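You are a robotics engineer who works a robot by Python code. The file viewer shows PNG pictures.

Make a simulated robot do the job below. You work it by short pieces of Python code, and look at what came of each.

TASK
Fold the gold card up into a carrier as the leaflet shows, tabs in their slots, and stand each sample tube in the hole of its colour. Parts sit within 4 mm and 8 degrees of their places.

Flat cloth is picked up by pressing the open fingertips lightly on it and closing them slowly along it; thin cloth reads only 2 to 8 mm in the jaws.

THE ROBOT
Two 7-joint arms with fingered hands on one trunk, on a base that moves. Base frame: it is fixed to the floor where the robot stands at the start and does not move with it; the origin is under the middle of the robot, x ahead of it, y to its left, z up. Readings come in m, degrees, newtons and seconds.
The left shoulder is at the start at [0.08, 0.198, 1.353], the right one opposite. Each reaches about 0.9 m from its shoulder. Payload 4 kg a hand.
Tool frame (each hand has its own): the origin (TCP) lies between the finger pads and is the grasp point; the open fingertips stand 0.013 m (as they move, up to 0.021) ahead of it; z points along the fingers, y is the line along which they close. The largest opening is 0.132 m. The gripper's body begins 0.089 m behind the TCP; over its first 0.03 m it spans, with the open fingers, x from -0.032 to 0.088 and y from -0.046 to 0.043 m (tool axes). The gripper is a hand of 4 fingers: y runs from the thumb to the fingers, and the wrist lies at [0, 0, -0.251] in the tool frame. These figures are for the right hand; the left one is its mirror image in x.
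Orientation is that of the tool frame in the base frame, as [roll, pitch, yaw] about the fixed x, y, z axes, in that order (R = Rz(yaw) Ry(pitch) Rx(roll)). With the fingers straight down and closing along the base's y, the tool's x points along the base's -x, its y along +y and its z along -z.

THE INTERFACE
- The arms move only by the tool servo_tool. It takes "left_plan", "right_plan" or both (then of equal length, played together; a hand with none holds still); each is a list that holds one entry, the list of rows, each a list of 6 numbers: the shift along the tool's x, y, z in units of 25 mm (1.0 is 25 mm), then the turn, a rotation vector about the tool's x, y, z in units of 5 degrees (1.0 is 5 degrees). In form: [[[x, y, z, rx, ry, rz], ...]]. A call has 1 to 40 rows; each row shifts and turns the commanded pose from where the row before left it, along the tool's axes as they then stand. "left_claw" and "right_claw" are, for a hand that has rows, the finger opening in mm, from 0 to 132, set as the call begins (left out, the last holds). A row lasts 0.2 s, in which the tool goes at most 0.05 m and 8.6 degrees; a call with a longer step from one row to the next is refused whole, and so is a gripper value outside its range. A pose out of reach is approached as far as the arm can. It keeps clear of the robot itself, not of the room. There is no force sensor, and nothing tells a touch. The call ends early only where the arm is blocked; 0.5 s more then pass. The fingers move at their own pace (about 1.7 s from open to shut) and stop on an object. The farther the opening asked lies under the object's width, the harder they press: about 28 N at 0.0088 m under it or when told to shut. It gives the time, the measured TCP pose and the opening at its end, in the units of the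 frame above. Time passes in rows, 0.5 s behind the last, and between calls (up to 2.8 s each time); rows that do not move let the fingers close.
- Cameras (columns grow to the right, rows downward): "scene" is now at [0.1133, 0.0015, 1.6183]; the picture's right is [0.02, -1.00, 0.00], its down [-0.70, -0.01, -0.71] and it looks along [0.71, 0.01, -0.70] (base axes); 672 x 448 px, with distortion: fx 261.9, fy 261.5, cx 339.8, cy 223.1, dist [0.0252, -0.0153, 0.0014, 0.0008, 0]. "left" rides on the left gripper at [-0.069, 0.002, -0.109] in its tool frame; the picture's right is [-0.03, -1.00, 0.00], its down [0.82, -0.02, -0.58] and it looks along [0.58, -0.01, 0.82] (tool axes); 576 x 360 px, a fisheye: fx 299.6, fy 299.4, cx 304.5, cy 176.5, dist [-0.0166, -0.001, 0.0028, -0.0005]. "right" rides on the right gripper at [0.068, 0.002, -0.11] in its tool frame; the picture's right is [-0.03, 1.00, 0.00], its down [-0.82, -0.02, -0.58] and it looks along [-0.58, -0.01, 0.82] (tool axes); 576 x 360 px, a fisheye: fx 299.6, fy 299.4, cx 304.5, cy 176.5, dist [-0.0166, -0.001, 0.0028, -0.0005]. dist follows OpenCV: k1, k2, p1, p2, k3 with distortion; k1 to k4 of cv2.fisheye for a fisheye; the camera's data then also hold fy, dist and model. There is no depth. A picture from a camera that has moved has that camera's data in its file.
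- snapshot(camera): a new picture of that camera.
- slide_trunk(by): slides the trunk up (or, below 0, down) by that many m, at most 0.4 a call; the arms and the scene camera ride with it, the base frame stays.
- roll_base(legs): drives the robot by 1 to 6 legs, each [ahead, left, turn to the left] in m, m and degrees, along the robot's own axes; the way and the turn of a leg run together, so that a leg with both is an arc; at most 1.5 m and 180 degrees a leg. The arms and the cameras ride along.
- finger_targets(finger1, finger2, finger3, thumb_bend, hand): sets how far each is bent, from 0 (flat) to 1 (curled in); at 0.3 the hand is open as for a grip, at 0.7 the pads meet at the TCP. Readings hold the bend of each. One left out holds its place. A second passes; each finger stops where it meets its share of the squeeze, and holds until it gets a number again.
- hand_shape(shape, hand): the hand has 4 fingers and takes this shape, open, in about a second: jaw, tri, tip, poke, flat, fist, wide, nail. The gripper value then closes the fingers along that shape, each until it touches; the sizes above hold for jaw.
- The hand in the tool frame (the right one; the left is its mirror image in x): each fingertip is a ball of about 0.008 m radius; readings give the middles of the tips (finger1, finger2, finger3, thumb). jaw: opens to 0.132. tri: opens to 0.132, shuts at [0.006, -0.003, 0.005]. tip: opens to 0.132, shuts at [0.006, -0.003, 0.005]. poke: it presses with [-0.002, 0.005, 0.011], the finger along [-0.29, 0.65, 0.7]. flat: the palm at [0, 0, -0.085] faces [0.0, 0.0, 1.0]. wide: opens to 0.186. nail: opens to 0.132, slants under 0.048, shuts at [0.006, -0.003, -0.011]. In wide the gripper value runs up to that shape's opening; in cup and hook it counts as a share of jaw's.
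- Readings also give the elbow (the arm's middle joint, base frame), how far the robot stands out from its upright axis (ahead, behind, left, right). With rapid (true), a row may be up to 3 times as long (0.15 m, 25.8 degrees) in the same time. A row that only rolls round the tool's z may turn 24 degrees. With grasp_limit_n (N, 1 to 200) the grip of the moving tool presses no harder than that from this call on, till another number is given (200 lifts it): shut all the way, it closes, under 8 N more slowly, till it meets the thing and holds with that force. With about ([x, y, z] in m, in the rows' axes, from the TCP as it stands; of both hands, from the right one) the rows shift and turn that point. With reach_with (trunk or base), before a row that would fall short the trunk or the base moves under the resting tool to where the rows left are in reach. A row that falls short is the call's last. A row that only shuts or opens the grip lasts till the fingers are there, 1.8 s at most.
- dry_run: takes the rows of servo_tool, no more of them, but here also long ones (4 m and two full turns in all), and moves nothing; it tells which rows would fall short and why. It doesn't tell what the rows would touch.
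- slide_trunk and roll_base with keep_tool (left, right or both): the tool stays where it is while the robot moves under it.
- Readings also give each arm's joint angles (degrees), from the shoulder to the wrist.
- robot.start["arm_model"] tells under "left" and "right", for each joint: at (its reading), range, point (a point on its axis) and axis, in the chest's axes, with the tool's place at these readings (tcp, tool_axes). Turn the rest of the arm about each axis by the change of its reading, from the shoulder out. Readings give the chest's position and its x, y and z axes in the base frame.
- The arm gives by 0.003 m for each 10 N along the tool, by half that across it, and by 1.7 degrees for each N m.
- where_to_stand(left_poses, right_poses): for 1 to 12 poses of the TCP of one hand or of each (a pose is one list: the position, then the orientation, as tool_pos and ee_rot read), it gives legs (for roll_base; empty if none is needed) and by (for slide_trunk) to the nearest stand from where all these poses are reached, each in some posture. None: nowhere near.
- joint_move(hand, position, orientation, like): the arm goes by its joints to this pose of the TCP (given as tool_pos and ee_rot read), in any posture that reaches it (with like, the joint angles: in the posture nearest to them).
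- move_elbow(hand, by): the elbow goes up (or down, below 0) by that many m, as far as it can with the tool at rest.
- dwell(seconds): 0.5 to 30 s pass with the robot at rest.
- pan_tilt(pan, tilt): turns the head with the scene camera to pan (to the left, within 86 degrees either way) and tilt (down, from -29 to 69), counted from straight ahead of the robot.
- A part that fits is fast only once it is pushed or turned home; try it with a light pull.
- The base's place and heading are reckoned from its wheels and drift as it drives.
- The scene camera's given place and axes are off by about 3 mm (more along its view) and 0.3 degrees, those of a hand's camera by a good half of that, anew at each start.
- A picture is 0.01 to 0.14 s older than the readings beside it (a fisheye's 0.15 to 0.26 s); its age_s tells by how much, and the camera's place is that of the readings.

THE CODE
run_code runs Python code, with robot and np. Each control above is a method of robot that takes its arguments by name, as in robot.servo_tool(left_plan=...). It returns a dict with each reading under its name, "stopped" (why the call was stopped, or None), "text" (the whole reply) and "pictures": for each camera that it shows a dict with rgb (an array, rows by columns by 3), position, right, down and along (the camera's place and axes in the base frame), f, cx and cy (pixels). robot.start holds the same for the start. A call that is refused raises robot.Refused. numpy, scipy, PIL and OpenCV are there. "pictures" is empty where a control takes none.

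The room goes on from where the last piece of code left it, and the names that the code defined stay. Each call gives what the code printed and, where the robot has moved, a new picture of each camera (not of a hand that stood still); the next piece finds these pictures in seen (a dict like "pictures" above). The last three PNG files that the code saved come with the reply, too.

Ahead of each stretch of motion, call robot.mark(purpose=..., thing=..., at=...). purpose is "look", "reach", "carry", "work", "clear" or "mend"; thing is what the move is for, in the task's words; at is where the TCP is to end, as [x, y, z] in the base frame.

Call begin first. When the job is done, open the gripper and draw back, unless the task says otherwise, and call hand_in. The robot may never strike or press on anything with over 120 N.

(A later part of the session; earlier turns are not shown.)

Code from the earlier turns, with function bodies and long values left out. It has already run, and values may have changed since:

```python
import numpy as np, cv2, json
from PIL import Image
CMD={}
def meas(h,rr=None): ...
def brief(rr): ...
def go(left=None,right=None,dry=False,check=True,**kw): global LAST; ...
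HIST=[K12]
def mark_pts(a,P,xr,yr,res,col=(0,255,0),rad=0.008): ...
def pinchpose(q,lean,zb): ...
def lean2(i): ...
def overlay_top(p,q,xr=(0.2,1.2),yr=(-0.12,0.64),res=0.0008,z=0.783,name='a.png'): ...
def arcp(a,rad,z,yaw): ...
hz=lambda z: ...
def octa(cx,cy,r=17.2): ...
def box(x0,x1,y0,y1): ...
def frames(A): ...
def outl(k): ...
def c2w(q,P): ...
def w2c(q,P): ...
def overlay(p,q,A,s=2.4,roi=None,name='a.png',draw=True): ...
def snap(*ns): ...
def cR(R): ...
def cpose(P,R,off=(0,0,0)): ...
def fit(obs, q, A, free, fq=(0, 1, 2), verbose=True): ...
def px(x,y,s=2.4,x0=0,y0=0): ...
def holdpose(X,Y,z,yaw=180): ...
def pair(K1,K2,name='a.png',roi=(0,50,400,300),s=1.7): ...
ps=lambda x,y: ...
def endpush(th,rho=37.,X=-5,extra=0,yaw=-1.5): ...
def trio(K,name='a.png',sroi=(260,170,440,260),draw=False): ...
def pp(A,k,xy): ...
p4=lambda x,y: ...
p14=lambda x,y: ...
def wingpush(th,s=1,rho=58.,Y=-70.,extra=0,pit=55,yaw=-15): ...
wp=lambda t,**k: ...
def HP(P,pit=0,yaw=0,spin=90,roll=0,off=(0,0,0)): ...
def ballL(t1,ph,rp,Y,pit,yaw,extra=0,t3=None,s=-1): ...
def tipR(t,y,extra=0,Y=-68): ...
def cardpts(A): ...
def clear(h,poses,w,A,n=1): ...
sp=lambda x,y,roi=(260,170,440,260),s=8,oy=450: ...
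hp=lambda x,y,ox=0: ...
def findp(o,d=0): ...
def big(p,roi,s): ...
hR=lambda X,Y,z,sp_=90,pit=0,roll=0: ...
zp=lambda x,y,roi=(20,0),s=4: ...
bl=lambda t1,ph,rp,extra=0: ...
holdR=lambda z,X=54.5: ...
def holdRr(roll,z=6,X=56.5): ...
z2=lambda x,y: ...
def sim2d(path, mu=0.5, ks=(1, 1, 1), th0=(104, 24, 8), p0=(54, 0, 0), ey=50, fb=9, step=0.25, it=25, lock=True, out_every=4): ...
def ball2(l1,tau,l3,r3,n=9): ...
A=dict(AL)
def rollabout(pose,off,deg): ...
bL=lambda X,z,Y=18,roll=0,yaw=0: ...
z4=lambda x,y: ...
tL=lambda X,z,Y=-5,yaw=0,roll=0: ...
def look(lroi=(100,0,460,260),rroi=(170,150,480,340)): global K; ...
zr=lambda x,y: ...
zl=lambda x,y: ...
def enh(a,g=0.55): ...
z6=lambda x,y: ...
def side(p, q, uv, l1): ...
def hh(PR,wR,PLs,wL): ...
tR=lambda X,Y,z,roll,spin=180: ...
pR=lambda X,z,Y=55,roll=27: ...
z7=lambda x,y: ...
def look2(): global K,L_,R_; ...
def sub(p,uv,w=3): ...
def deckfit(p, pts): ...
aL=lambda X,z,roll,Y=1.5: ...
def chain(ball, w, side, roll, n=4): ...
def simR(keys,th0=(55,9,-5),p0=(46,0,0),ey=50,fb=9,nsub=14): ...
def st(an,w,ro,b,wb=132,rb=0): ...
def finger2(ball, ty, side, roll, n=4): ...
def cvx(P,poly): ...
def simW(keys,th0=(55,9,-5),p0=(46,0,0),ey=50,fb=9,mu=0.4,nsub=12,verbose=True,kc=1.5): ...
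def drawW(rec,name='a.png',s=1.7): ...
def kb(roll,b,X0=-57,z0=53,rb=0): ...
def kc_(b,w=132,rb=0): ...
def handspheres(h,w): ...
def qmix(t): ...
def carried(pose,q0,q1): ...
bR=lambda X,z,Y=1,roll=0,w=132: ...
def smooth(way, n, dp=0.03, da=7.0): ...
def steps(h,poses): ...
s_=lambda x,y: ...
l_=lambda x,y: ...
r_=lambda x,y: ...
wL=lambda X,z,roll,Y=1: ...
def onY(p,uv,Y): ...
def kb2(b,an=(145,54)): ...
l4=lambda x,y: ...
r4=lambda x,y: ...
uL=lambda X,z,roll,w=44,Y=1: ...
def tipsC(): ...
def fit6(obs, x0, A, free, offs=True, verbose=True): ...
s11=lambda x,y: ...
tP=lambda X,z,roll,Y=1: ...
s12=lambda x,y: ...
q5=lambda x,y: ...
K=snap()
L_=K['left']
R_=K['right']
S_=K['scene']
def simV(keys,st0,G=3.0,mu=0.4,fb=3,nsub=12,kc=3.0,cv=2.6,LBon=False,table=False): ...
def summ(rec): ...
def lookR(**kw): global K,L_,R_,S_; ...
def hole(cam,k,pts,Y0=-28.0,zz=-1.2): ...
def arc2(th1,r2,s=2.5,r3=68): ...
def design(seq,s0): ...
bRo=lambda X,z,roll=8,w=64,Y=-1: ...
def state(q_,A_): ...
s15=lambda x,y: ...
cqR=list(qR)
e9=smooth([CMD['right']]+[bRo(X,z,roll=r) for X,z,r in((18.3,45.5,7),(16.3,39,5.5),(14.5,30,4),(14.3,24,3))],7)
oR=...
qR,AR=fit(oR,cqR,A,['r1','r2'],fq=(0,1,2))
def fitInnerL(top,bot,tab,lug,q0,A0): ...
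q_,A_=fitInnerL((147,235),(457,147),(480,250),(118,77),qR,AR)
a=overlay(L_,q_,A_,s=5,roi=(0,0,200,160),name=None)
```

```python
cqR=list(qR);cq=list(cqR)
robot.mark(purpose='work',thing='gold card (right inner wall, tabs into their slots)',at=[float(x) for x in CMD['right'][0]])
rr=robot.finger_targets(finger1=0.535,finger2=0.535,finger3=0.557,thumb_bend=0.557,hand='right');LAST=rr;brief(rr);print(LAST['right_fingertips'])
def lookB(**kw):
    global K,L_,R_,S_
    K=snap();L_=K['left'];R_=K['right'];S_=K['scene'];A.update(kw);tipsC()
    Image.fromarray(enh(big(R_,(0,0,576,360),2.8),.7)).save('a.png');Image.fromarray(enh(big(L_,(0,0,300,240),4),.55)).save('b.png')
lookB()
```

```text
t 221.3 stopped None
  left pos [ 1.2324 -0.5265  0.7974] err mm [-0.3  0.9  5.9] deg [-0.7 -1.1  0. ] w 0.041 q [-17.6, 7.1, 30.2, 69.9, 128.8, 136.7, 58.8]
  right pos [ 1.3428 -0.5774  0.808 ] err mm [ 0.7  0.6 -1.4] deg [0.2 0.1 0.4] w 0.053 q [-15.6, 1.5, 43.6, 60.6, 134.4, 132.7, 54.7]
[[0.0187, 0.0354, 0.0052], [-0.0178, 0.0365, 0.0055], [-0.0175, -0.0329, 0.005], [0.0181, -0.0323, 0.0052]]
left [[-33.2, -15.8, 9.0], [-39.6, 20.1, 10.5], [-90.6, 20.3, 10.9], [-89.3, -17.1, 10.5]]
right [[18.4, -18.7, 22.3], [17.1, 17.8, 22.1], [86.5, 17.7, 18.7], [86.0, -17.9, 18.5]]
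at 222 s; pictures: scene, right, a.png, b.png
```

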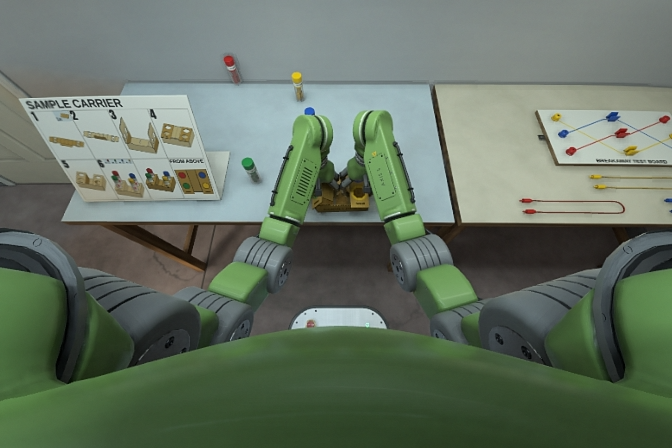

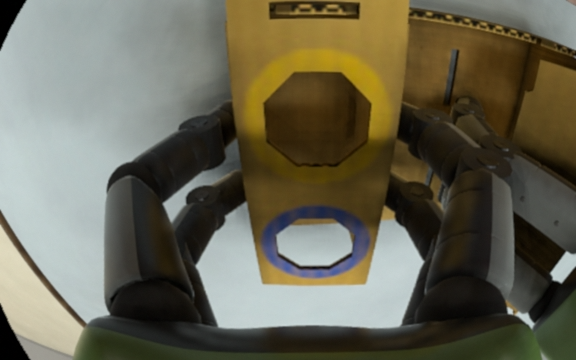

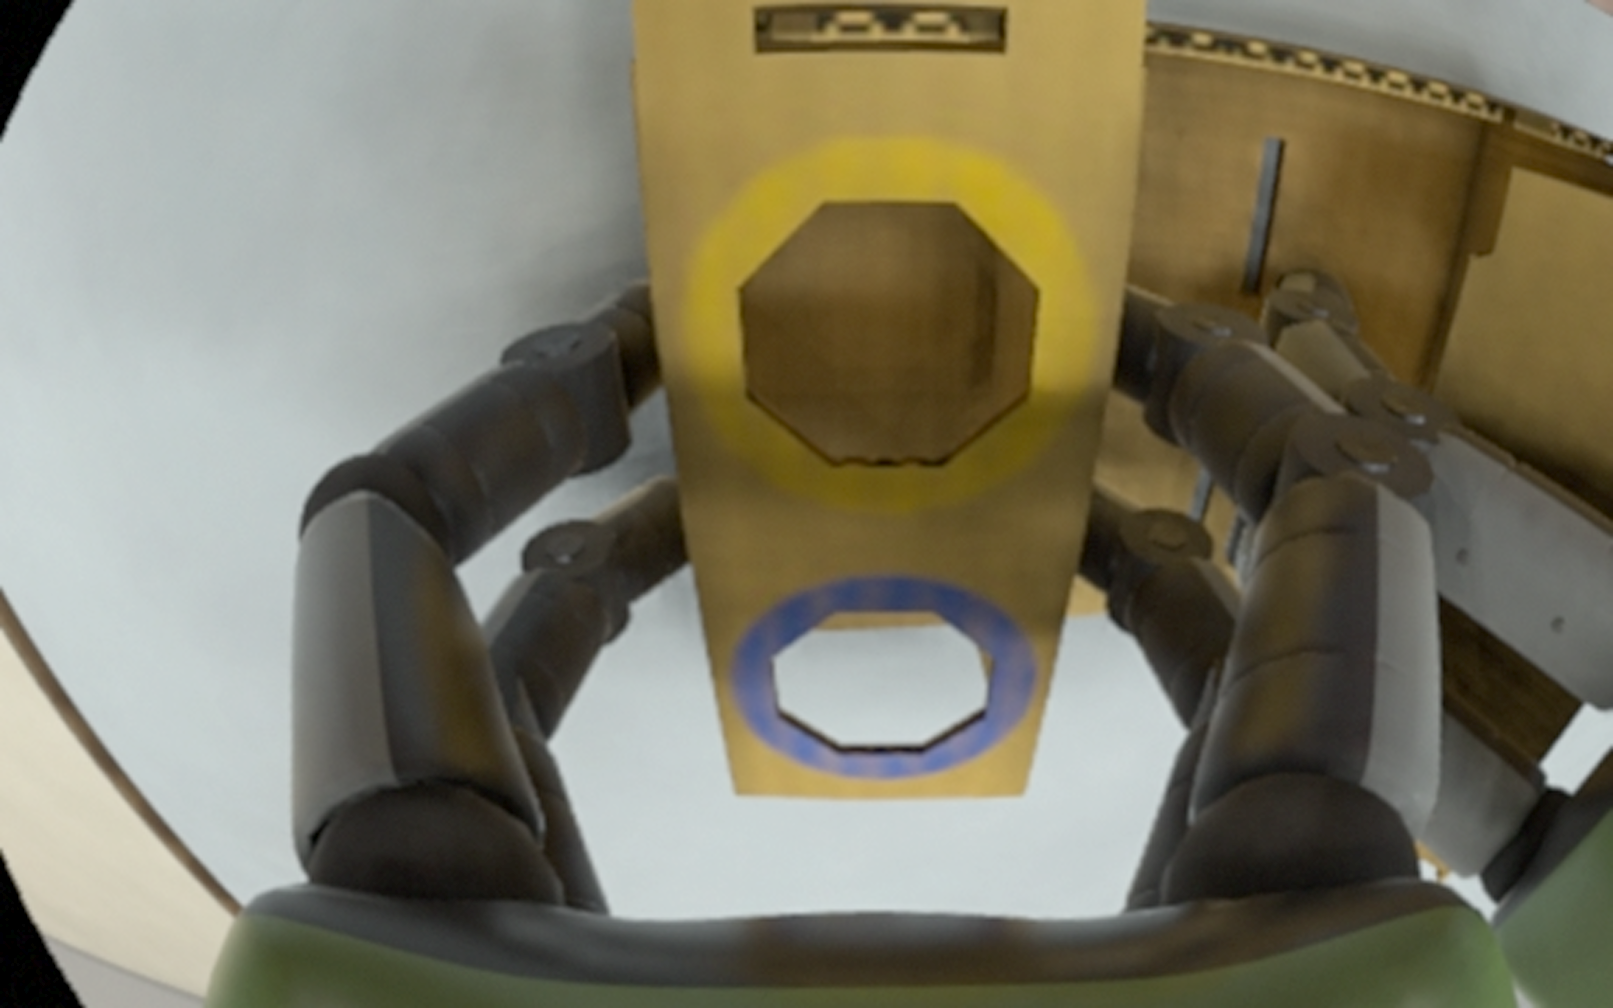

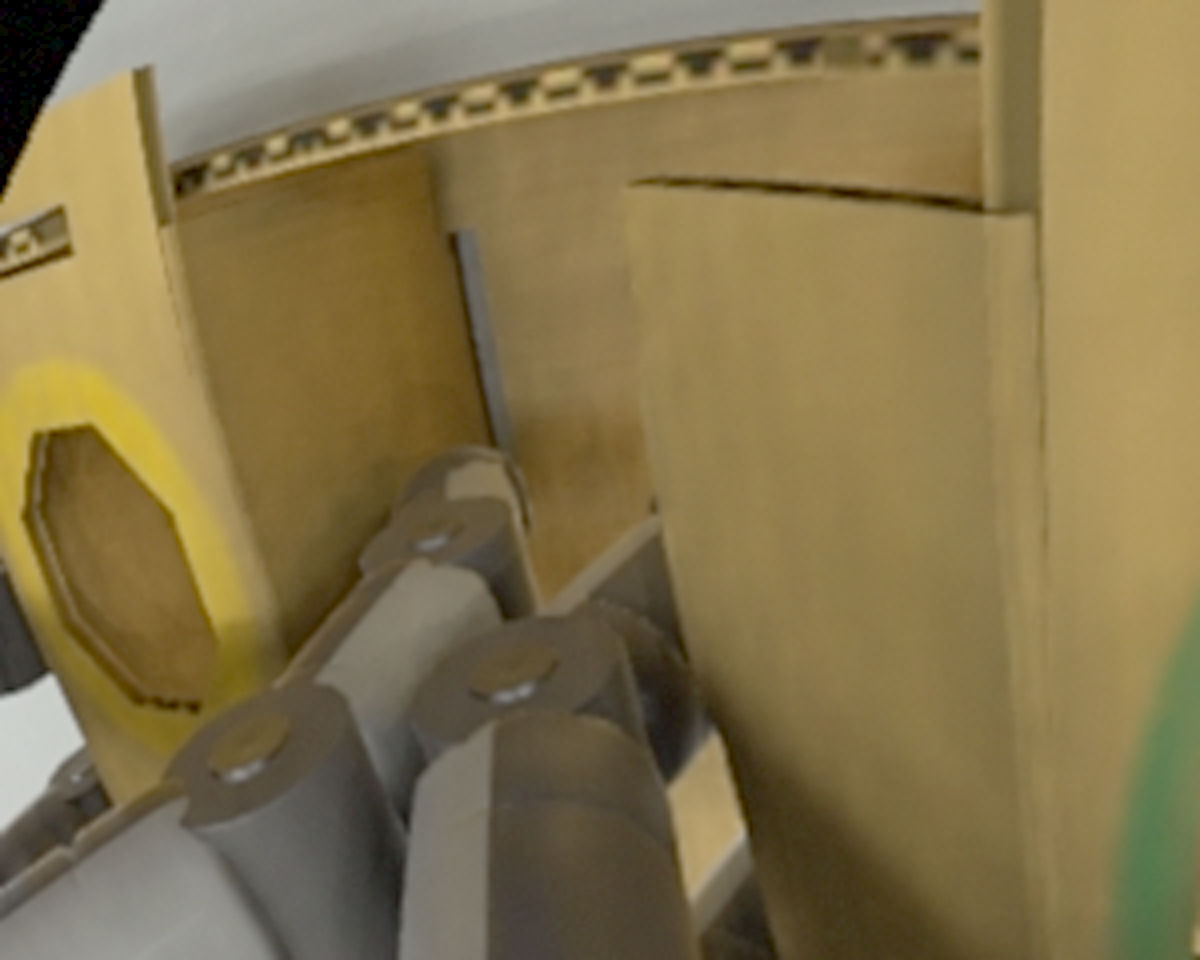

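```python
def shiftC(h,d,n=3,droll=0):
    T,R=CMD[h];out=[]
    for t in np.linspace(0,1,n+1)[1:]:
        T2=c2w(cq,w2c(cq,T)+np.array(d)*t)[0];out.append(rollabout((T2,R),(0,0,0.005),droll*t))
    return out
e10=shiftC('right',(0,0,-3.5),2)
robot.mark(purpose='work',thing='gold card (right inner wall, tabs into their slots)',at=[float(x) for x in e10[-1][0]])
go(right=e10)
K0=snap('left')
rr=robot.finger_targets(finger1=0.526,finger2=0.526,hand='right');LAST=rr;brief(rr);print(LAST['right_fingertips'])
lookB()
Image.fromarray(np.hstack([enh(big(p,(20,10,170,130),5),.55) for p in(K0['left'],L_)])).save('b.png')
```

```text
t 222.2 stopped None
  left pos [ 1.2324 -0.5265  0.7974] err mm [-0.3  0.9  5.9] deg [-0.6 -1.1  0. ] w 0.041 q [-17.6, 7.2, 30.1, 69.9, 128.9, 136.6, 58.8]
  right pos [ 1.342  -0.577   0.8063] err mm [-0.1  1.   0.4] deg [0.2 0.1 0.5] w 0.0523 q [-15.5, 1.8, 43.1, 60.5, 134.7, 132.2, 55.0]
NOTE ["right joints allow a turn about the tool's z of: [120.0, -240.0]"]
t 223.5 stopped None
  left pos [ 1.232  -0.5262  0.7974] err mm [-0.7  1.2  5.9] deg [-0.8 -1.5 -0.1] w 0.041 q [-17.4, 7.1, 30.2, 70.1, 129.2, 136.6, 58.7]
  right pos [ 1.3433 -0.577   0.8057] err mm [ 1.2  1.  -0.2] deg [0.2 0.5 0.5] w 0.0568 q [-15.3, 1.8, 42.9, 60.7, 135.3, 131.9, 55.0]
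[[0.0178, 0.0395, 0.0048], [-0.018, 0.0382, 0.005], [-0.0181, -0.0334, 0.005], [0.0177, -0.0327, 0.0053]]
left [[-34.0, -16.8, 8.0], [-40.1, 20.2, 10.7], [-91.1, 20.5, 10.8], [-89.8, -17.0, 10.3]]
right [[14.6, -17.3, 20.9], [15.7, 18.5, 20.6], [87.2, 18.9, 16.1], [86.6, -16.9, 15.9]]
at 223 s; pictures: scene, right, a.png, b.png
```

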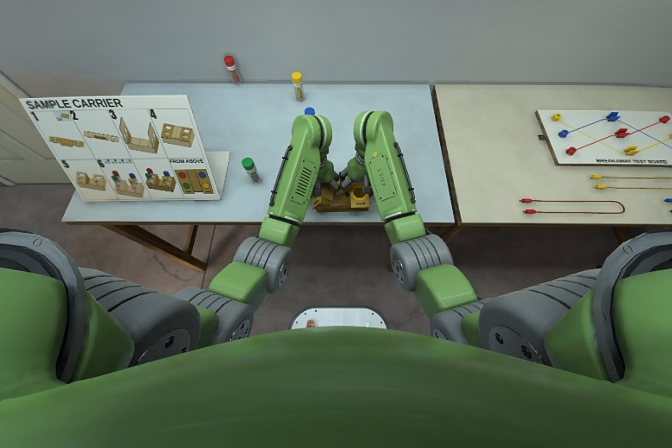

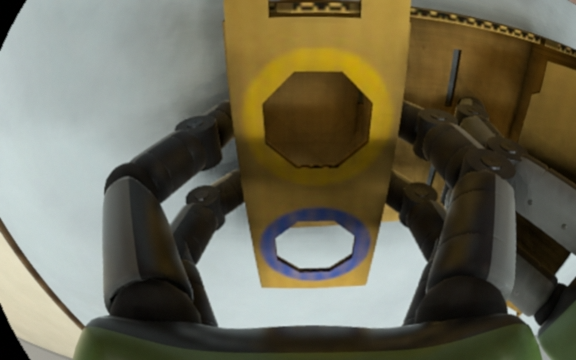

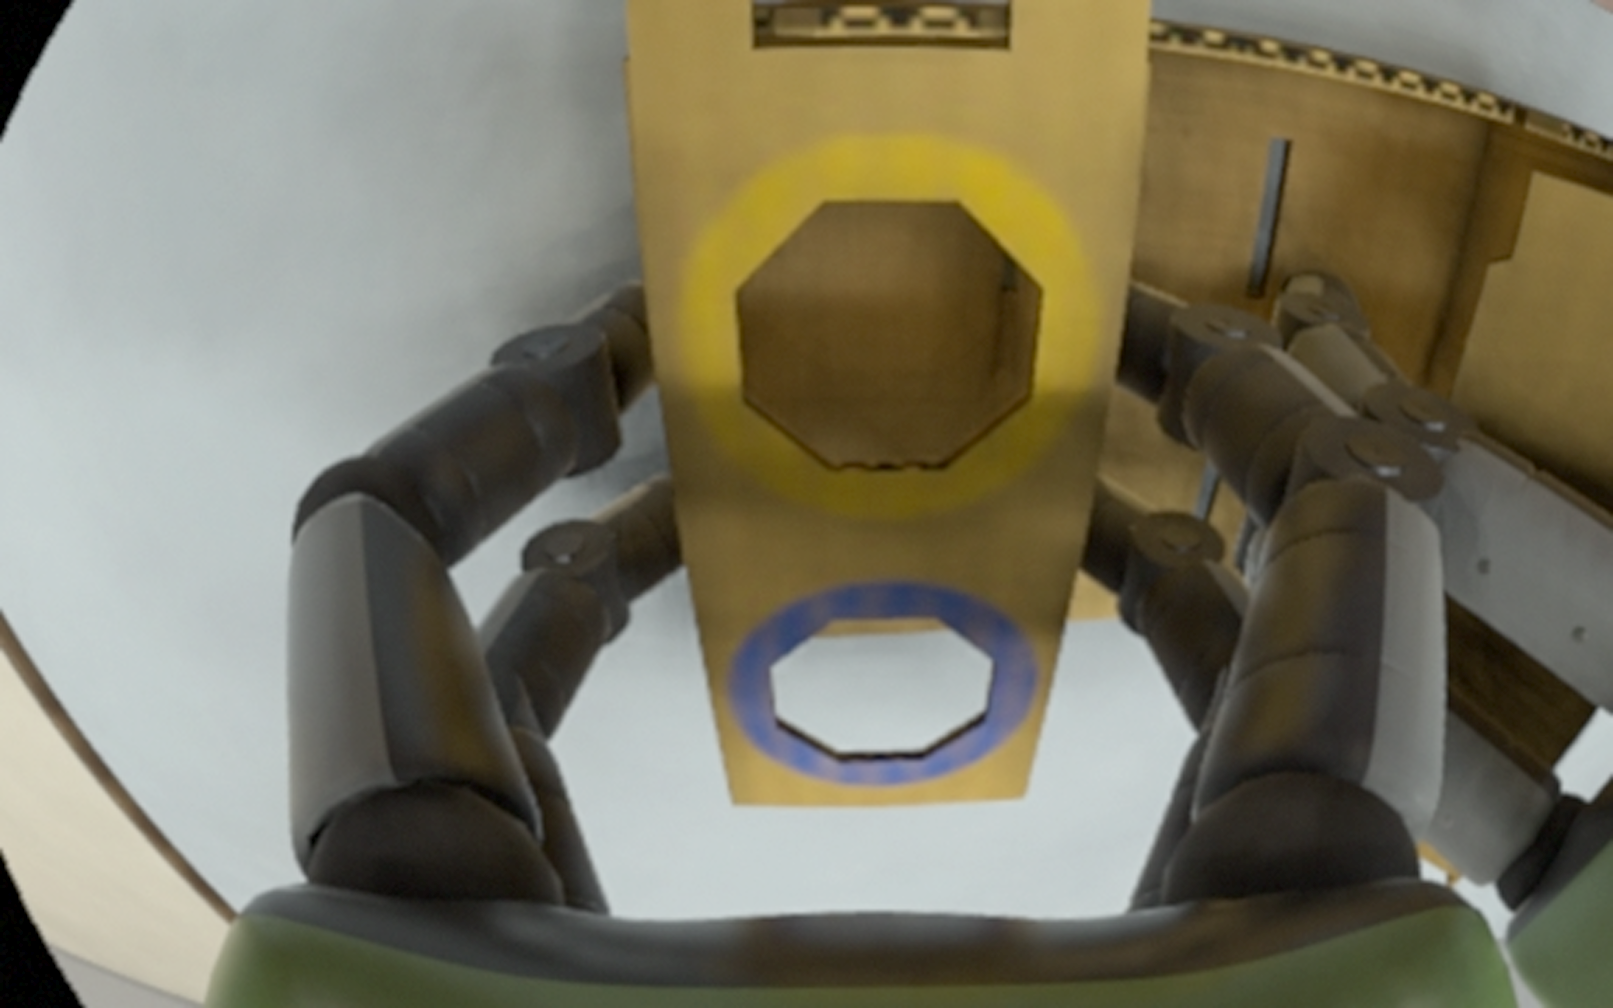

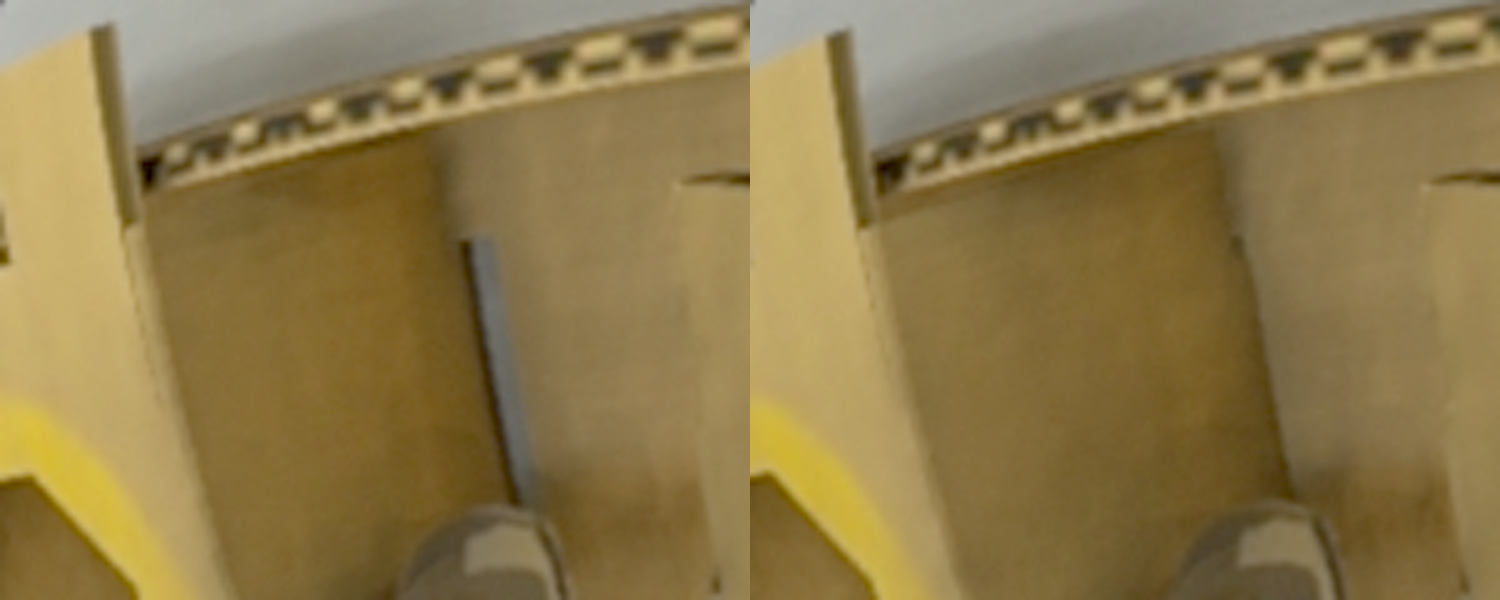

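```python
oR=hole(R_,'r2',dict(fl=(823,201),fr=(959,202),rf=(1042,290),rb=(1035,398),br=(947,470),bl=(835,470),lf=(736,293),lb=(743,401)))+[(R_,'r2',(54.7,63.5,-1.2),l_(1025,799)),(R_,'r2',(-1,63.5,-1.2),l_(732,805)),(R_,'r2',(13.5,-62.3,-1.2),l_(752,49)),(R_,'r2',(39.5,-62.3,-1.2),l_(1010,49)),(R_,'base',(-24,-46.5,1.2),l_(1281,140)),(R_,'base',(-24,-15.5,1.2),l_(1256,297)),(R_,'base',(26.2,-15.5,1.2),l_(1002,291))]
qR,AR=fit(oR,cqR,A,['r1','r2'],fq=(0,1,2));state(qR,AR)
Image.fromarray(np.vstack([np.hstack([enh(big(p,(0,10,150,130),6),.55) for p in(HIST[-4]['left'],L_)]),np.hstack([enh(big(p,(0,10,150,130),6),.55) for p in(HIST[-3]['left'],HIST[-2]['left'])])])).save('b.png')
Image.fromarray(enh(big(R_,(250,0,430,180),7),.55)).save('a.png')
```

```text
[0.8723 0.0941 2.9913 0.7825] {'e': 89.0, 'r1': 89.3, 'r2': 86.4, 'r3': 80.0, 'l1': 55.0, 'l2': 57.0, 'l3': 105.0} res [[-0.3, 0.4], [-1.4, -0.2], [-0.3, -0.3], [-1.3, 0.3], [-0.7, -0.3], [-1.0, 0.0], [-0.2, -0.6], [0.9, 0.0], [3.2, 0.3], [1.8, -0.8], [1.7, -0.1], [1.2, -0.5], [-0.5, 0.4], [-0.4, 0.2], [0.8, 1.2]]
pts [[77.5, 44.3], [24.0, 48.4], [12.5, 3.3]] ball [15.8 20.7] [87.5 16. ] s 28.8 n 1.1 alpha -107.0
at 223 s; pictures: b.png, a.png
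```

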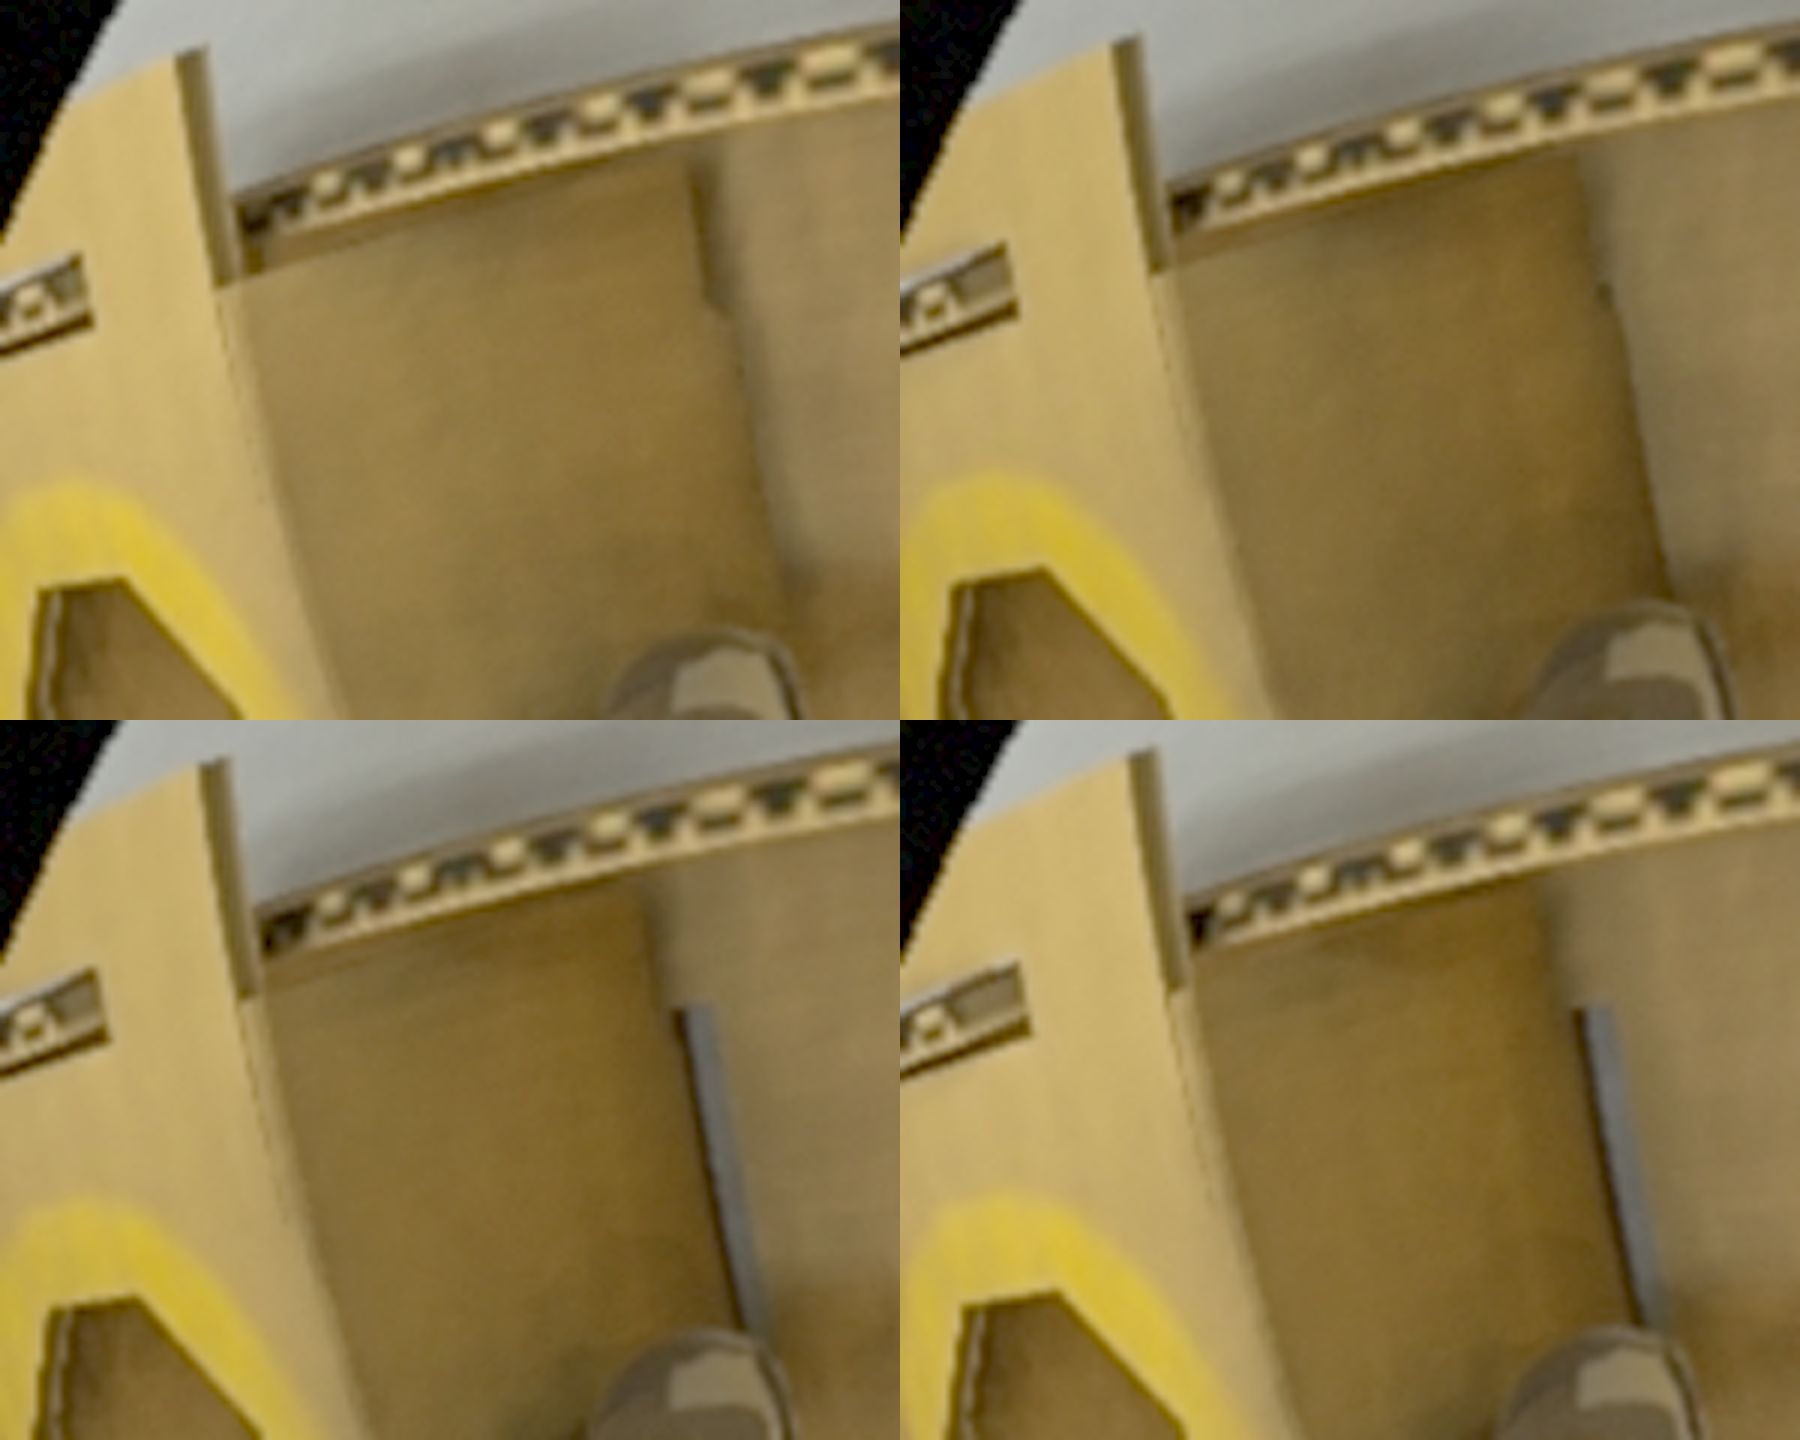

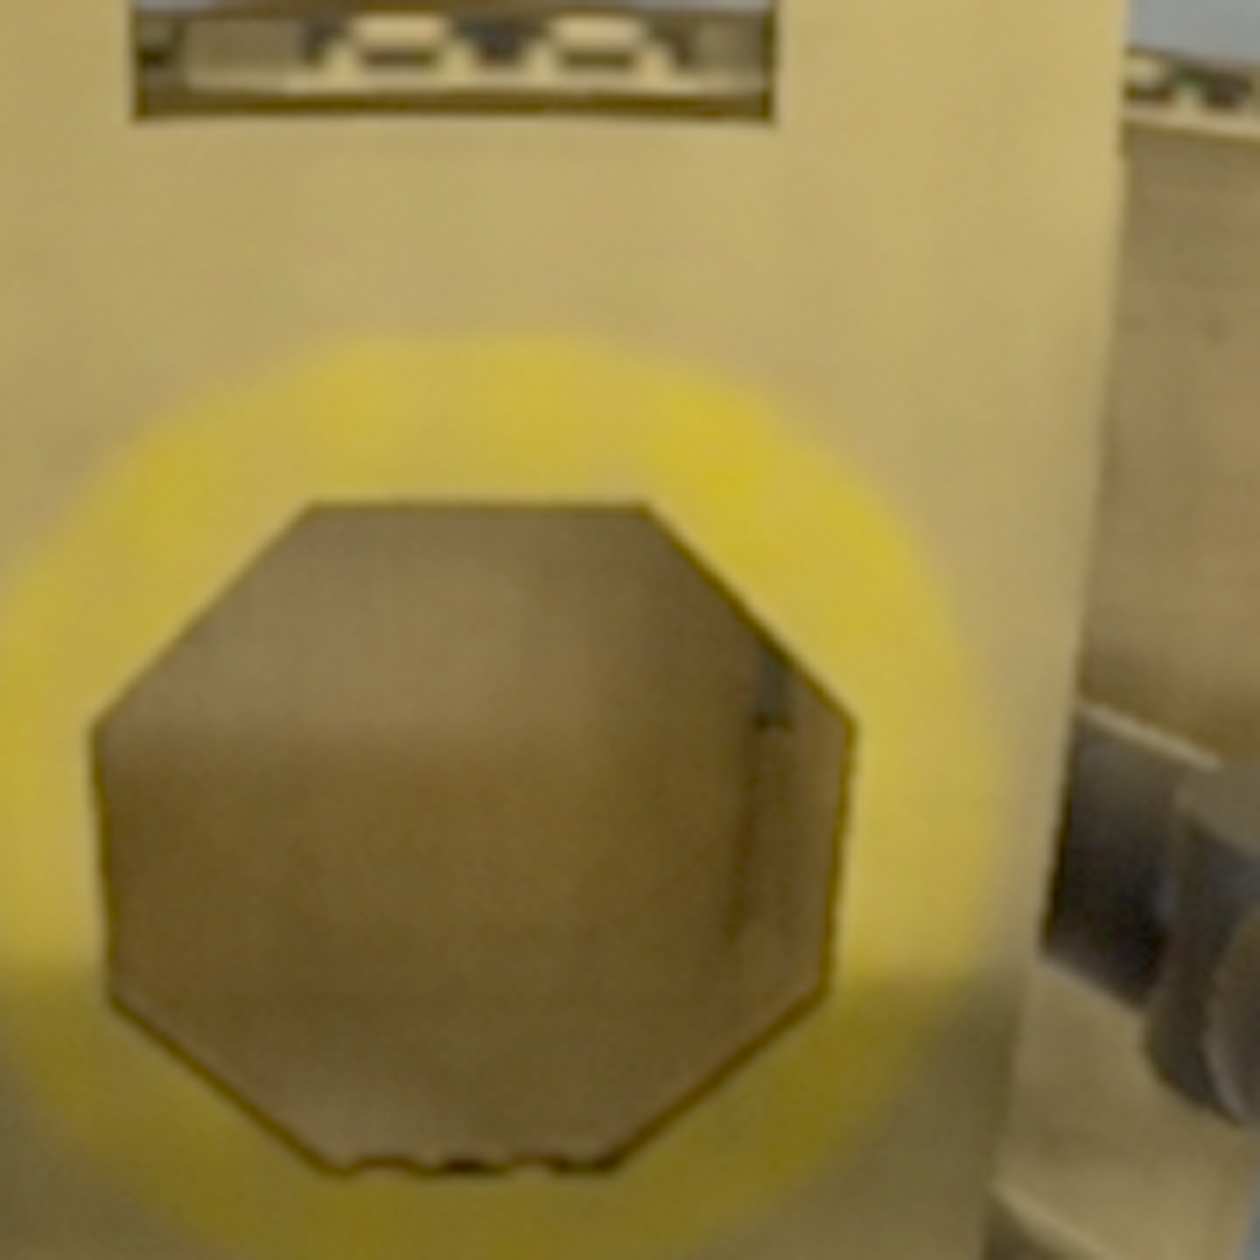

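```python
import inspect,time
lookB()
Image.fromarray(enh(big(S_,(240,130,450,270),7),.8)).save('c.png')
print(LAST['text'])
```

```text
left [[-34.0, -16.8, 8.0], [-40.1, 20.2, 10.7], [-91.1, 20.5, 10.8], [-89.8, -17.0, 10.3]]
right [[14.6, -17.3, 20.9], [15.7, 18.5, 20.6], [87.2, 18.9, 16.1], [86.6, -16.9, 15.9]]
time_s: 223.5
left_tool_pos: [1.232, -0.5262, 0.7974]
left_ee_rot: [179.3, 0.1, 66.0]
left_width: 0.041
left_shape: fingers
left_bend: [0.54, 0.59, 0.62, 0.6]
left_fingertips: [[-0.0189, 0.0341, 0.0074], [0.018, 0.0279, 0.0045], [0.0181, -0.0231, 0.0038], [-0.0193, -0.0217, 0.0044]]
left_joint angles: [-17.4, 7.1, 30.2, 70.1, 129.2, 136.6, 58.7]
left_elbow: [1.0194, -0.7407, 0.9956]
right_tool_pos: [1.3433, -0.577, 0.8057]
right_ee_rot: [176.4, 0.0, -113.5]
right_width: 0.0568
right_shape: fingers
right_bend: [0.51, 0.52, 0.55, 0.55]
right_fingertips: [[0.0178, 0.0395, 0.0048], [-0.018, 0.0382, 0.005], [-0.0181, -0.0334, 0.005], [0.0177, -0.0327, 0.0053]]
right_joint angles: [-15.3, 1.8, 42.9, 60.7, 135.3, 131.9, 55.0]
right_elbow: [1.3024, -0.8813, 1.0101]
trunk travel left (down, up): [-0.682, 0.158]
robot x, y, heading: [1.0571, -1.0094, 63.7]
stands out: [0.576, 0.275, 0.282, 0.282]
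chest position: [1.0573, -1.0108, 1.272]
chest axes: [[0.4452, 0.8954, -0.0005], [-0.8954, 0.4452, 0.0005], [0.0007, 0.0002, 1.0]]
head pan, tilt: [0.0, 66.1]
at 223 s; pictures: a.png, b.png, c.png
```

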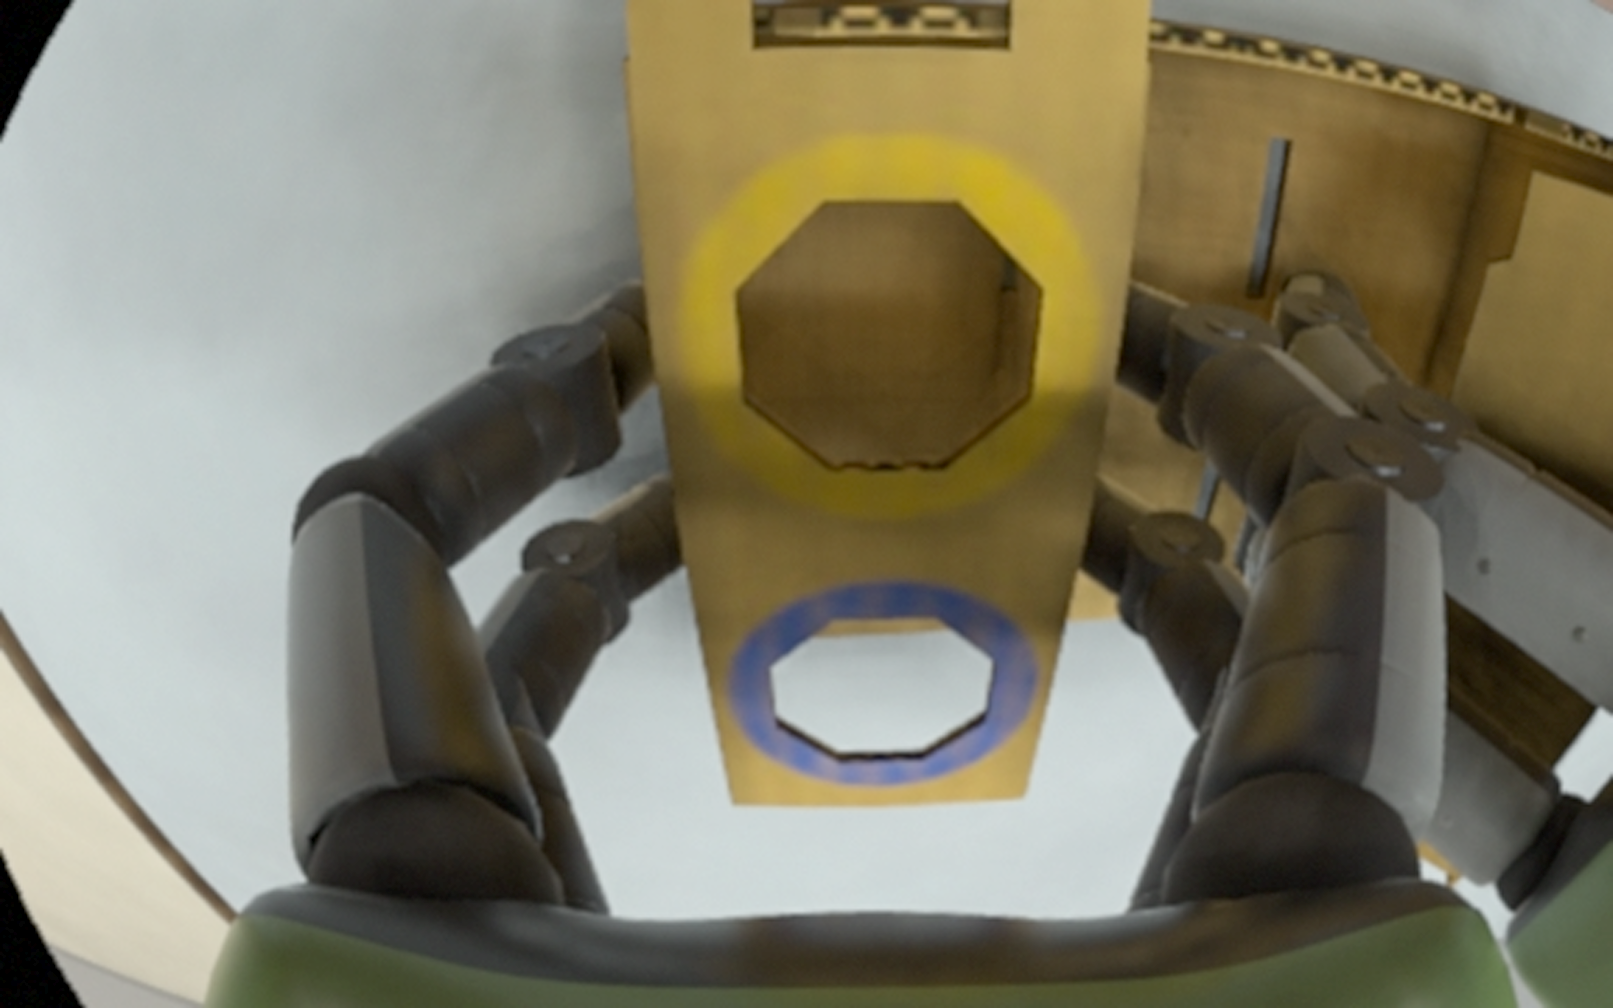

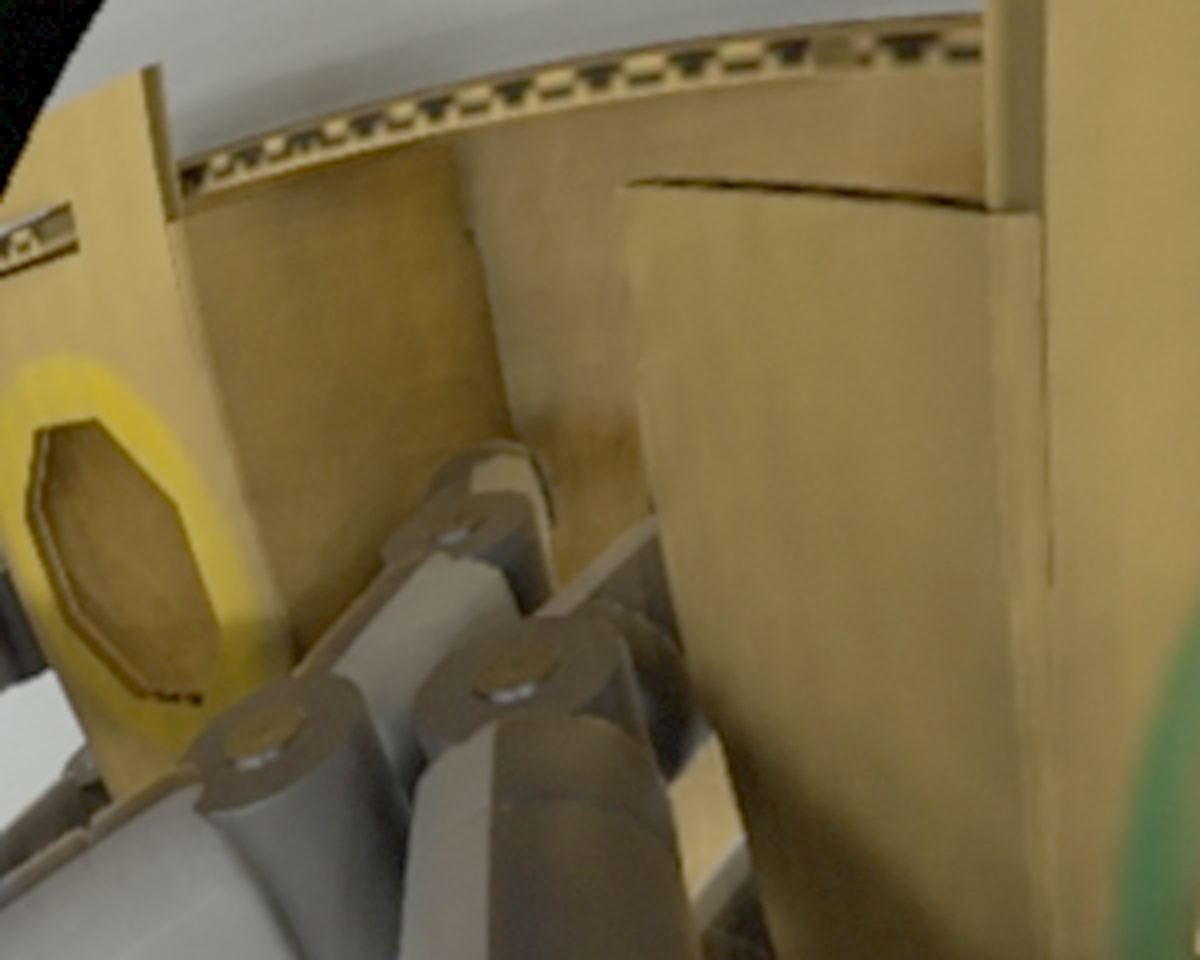

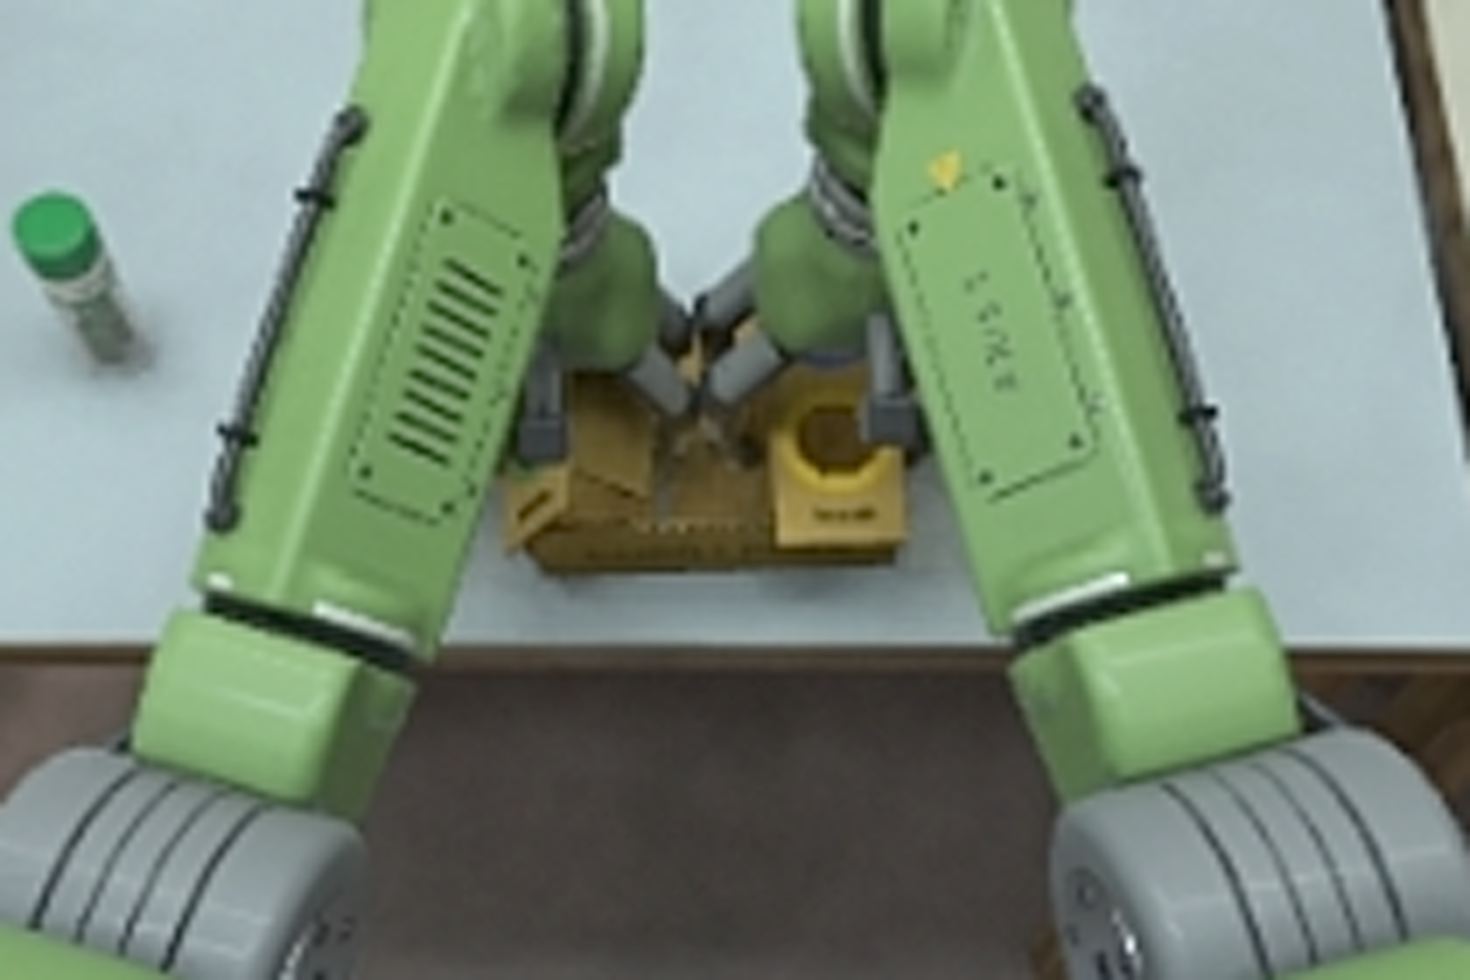

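```python
robot.mark(purpose='work',thing='right inner wall: tabs down into the base slots',at=c2w(cq,w2c(cq,CMD['right'][0])+np.array([0,0,-4]))[0].round(3).tolist())
rr=robot.finger_targets(finger1=0.530,finger2=0.530,hand='right');LAST=rr;brief(rr);tipsC()
go(right=shiftC('right',(0,0,-4),n=3))
lookB()
```

```text
t 224.4 stopped None
  left pos [ 1.2324 -0.5264  0.7974] err mm [-0.3  1.   5.9] deg [-0.7 -1.2  0.1] w 0.0407 q [-17.6, 7.1, 30.2, 70.0, 128.9, 136.7, 58.7]
  right pos [ 1.3428 -0.5768  0.8052] err mm [ 0.7  1.2 -0.7] deg [0.2 0.4 0.5] w 0.0526 q [-15.5, 1.8, 42.9, 60.5, 135.0, 131.9, 55.2]
left [[-33.3, -15.8, 9.2], [-39.7, 20.2, 10.6], [-90.7, 20.4, 10.9], [-89.3, -17.0, 10.4]]
right [[19.1, -17.5, 19.6], [19.4, 18.3, 20.1], [87.5, 19.3, 15.3], [86.1, -16.9, 15.5]]
t 225.5 stopped None
  left pos [ 1.2322 -0.5264  0.7974] err mm [-0.5  1.   5.9] deg [-0.7 -1.3  0.1] w 0.0405 q [-17.5, 7.1, 30.2, 70.0, 129.0, 136.6, 58.8]
  right pos [ 1.3435 -0.5767  0.8004] err mm [ 1.4  1.3 -1.5] deg [0.3 0.4 0.5] w 0.0556 q [-15.3, 1.8, 42.4, 60.8, 135.6, 131.2, 55.5]
NOTE ["right joints allow a turn about the tool's z of: [120.0, -240.0]"]
left [[-33.5, -15.9, 9.2], [-39.9, 20.1, 10.6], [-90.9, 20.3, 10.9], [-89.5, -17.1, 10.3]]
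right [[16.3, -17.4, 14.5], [16.4, 19.2, 15.3], [86.1, 19.4, 11.2], [86.7, -16.5, 10.6]]
at 225 s; pictures: scene, right, a.png, b.png
```

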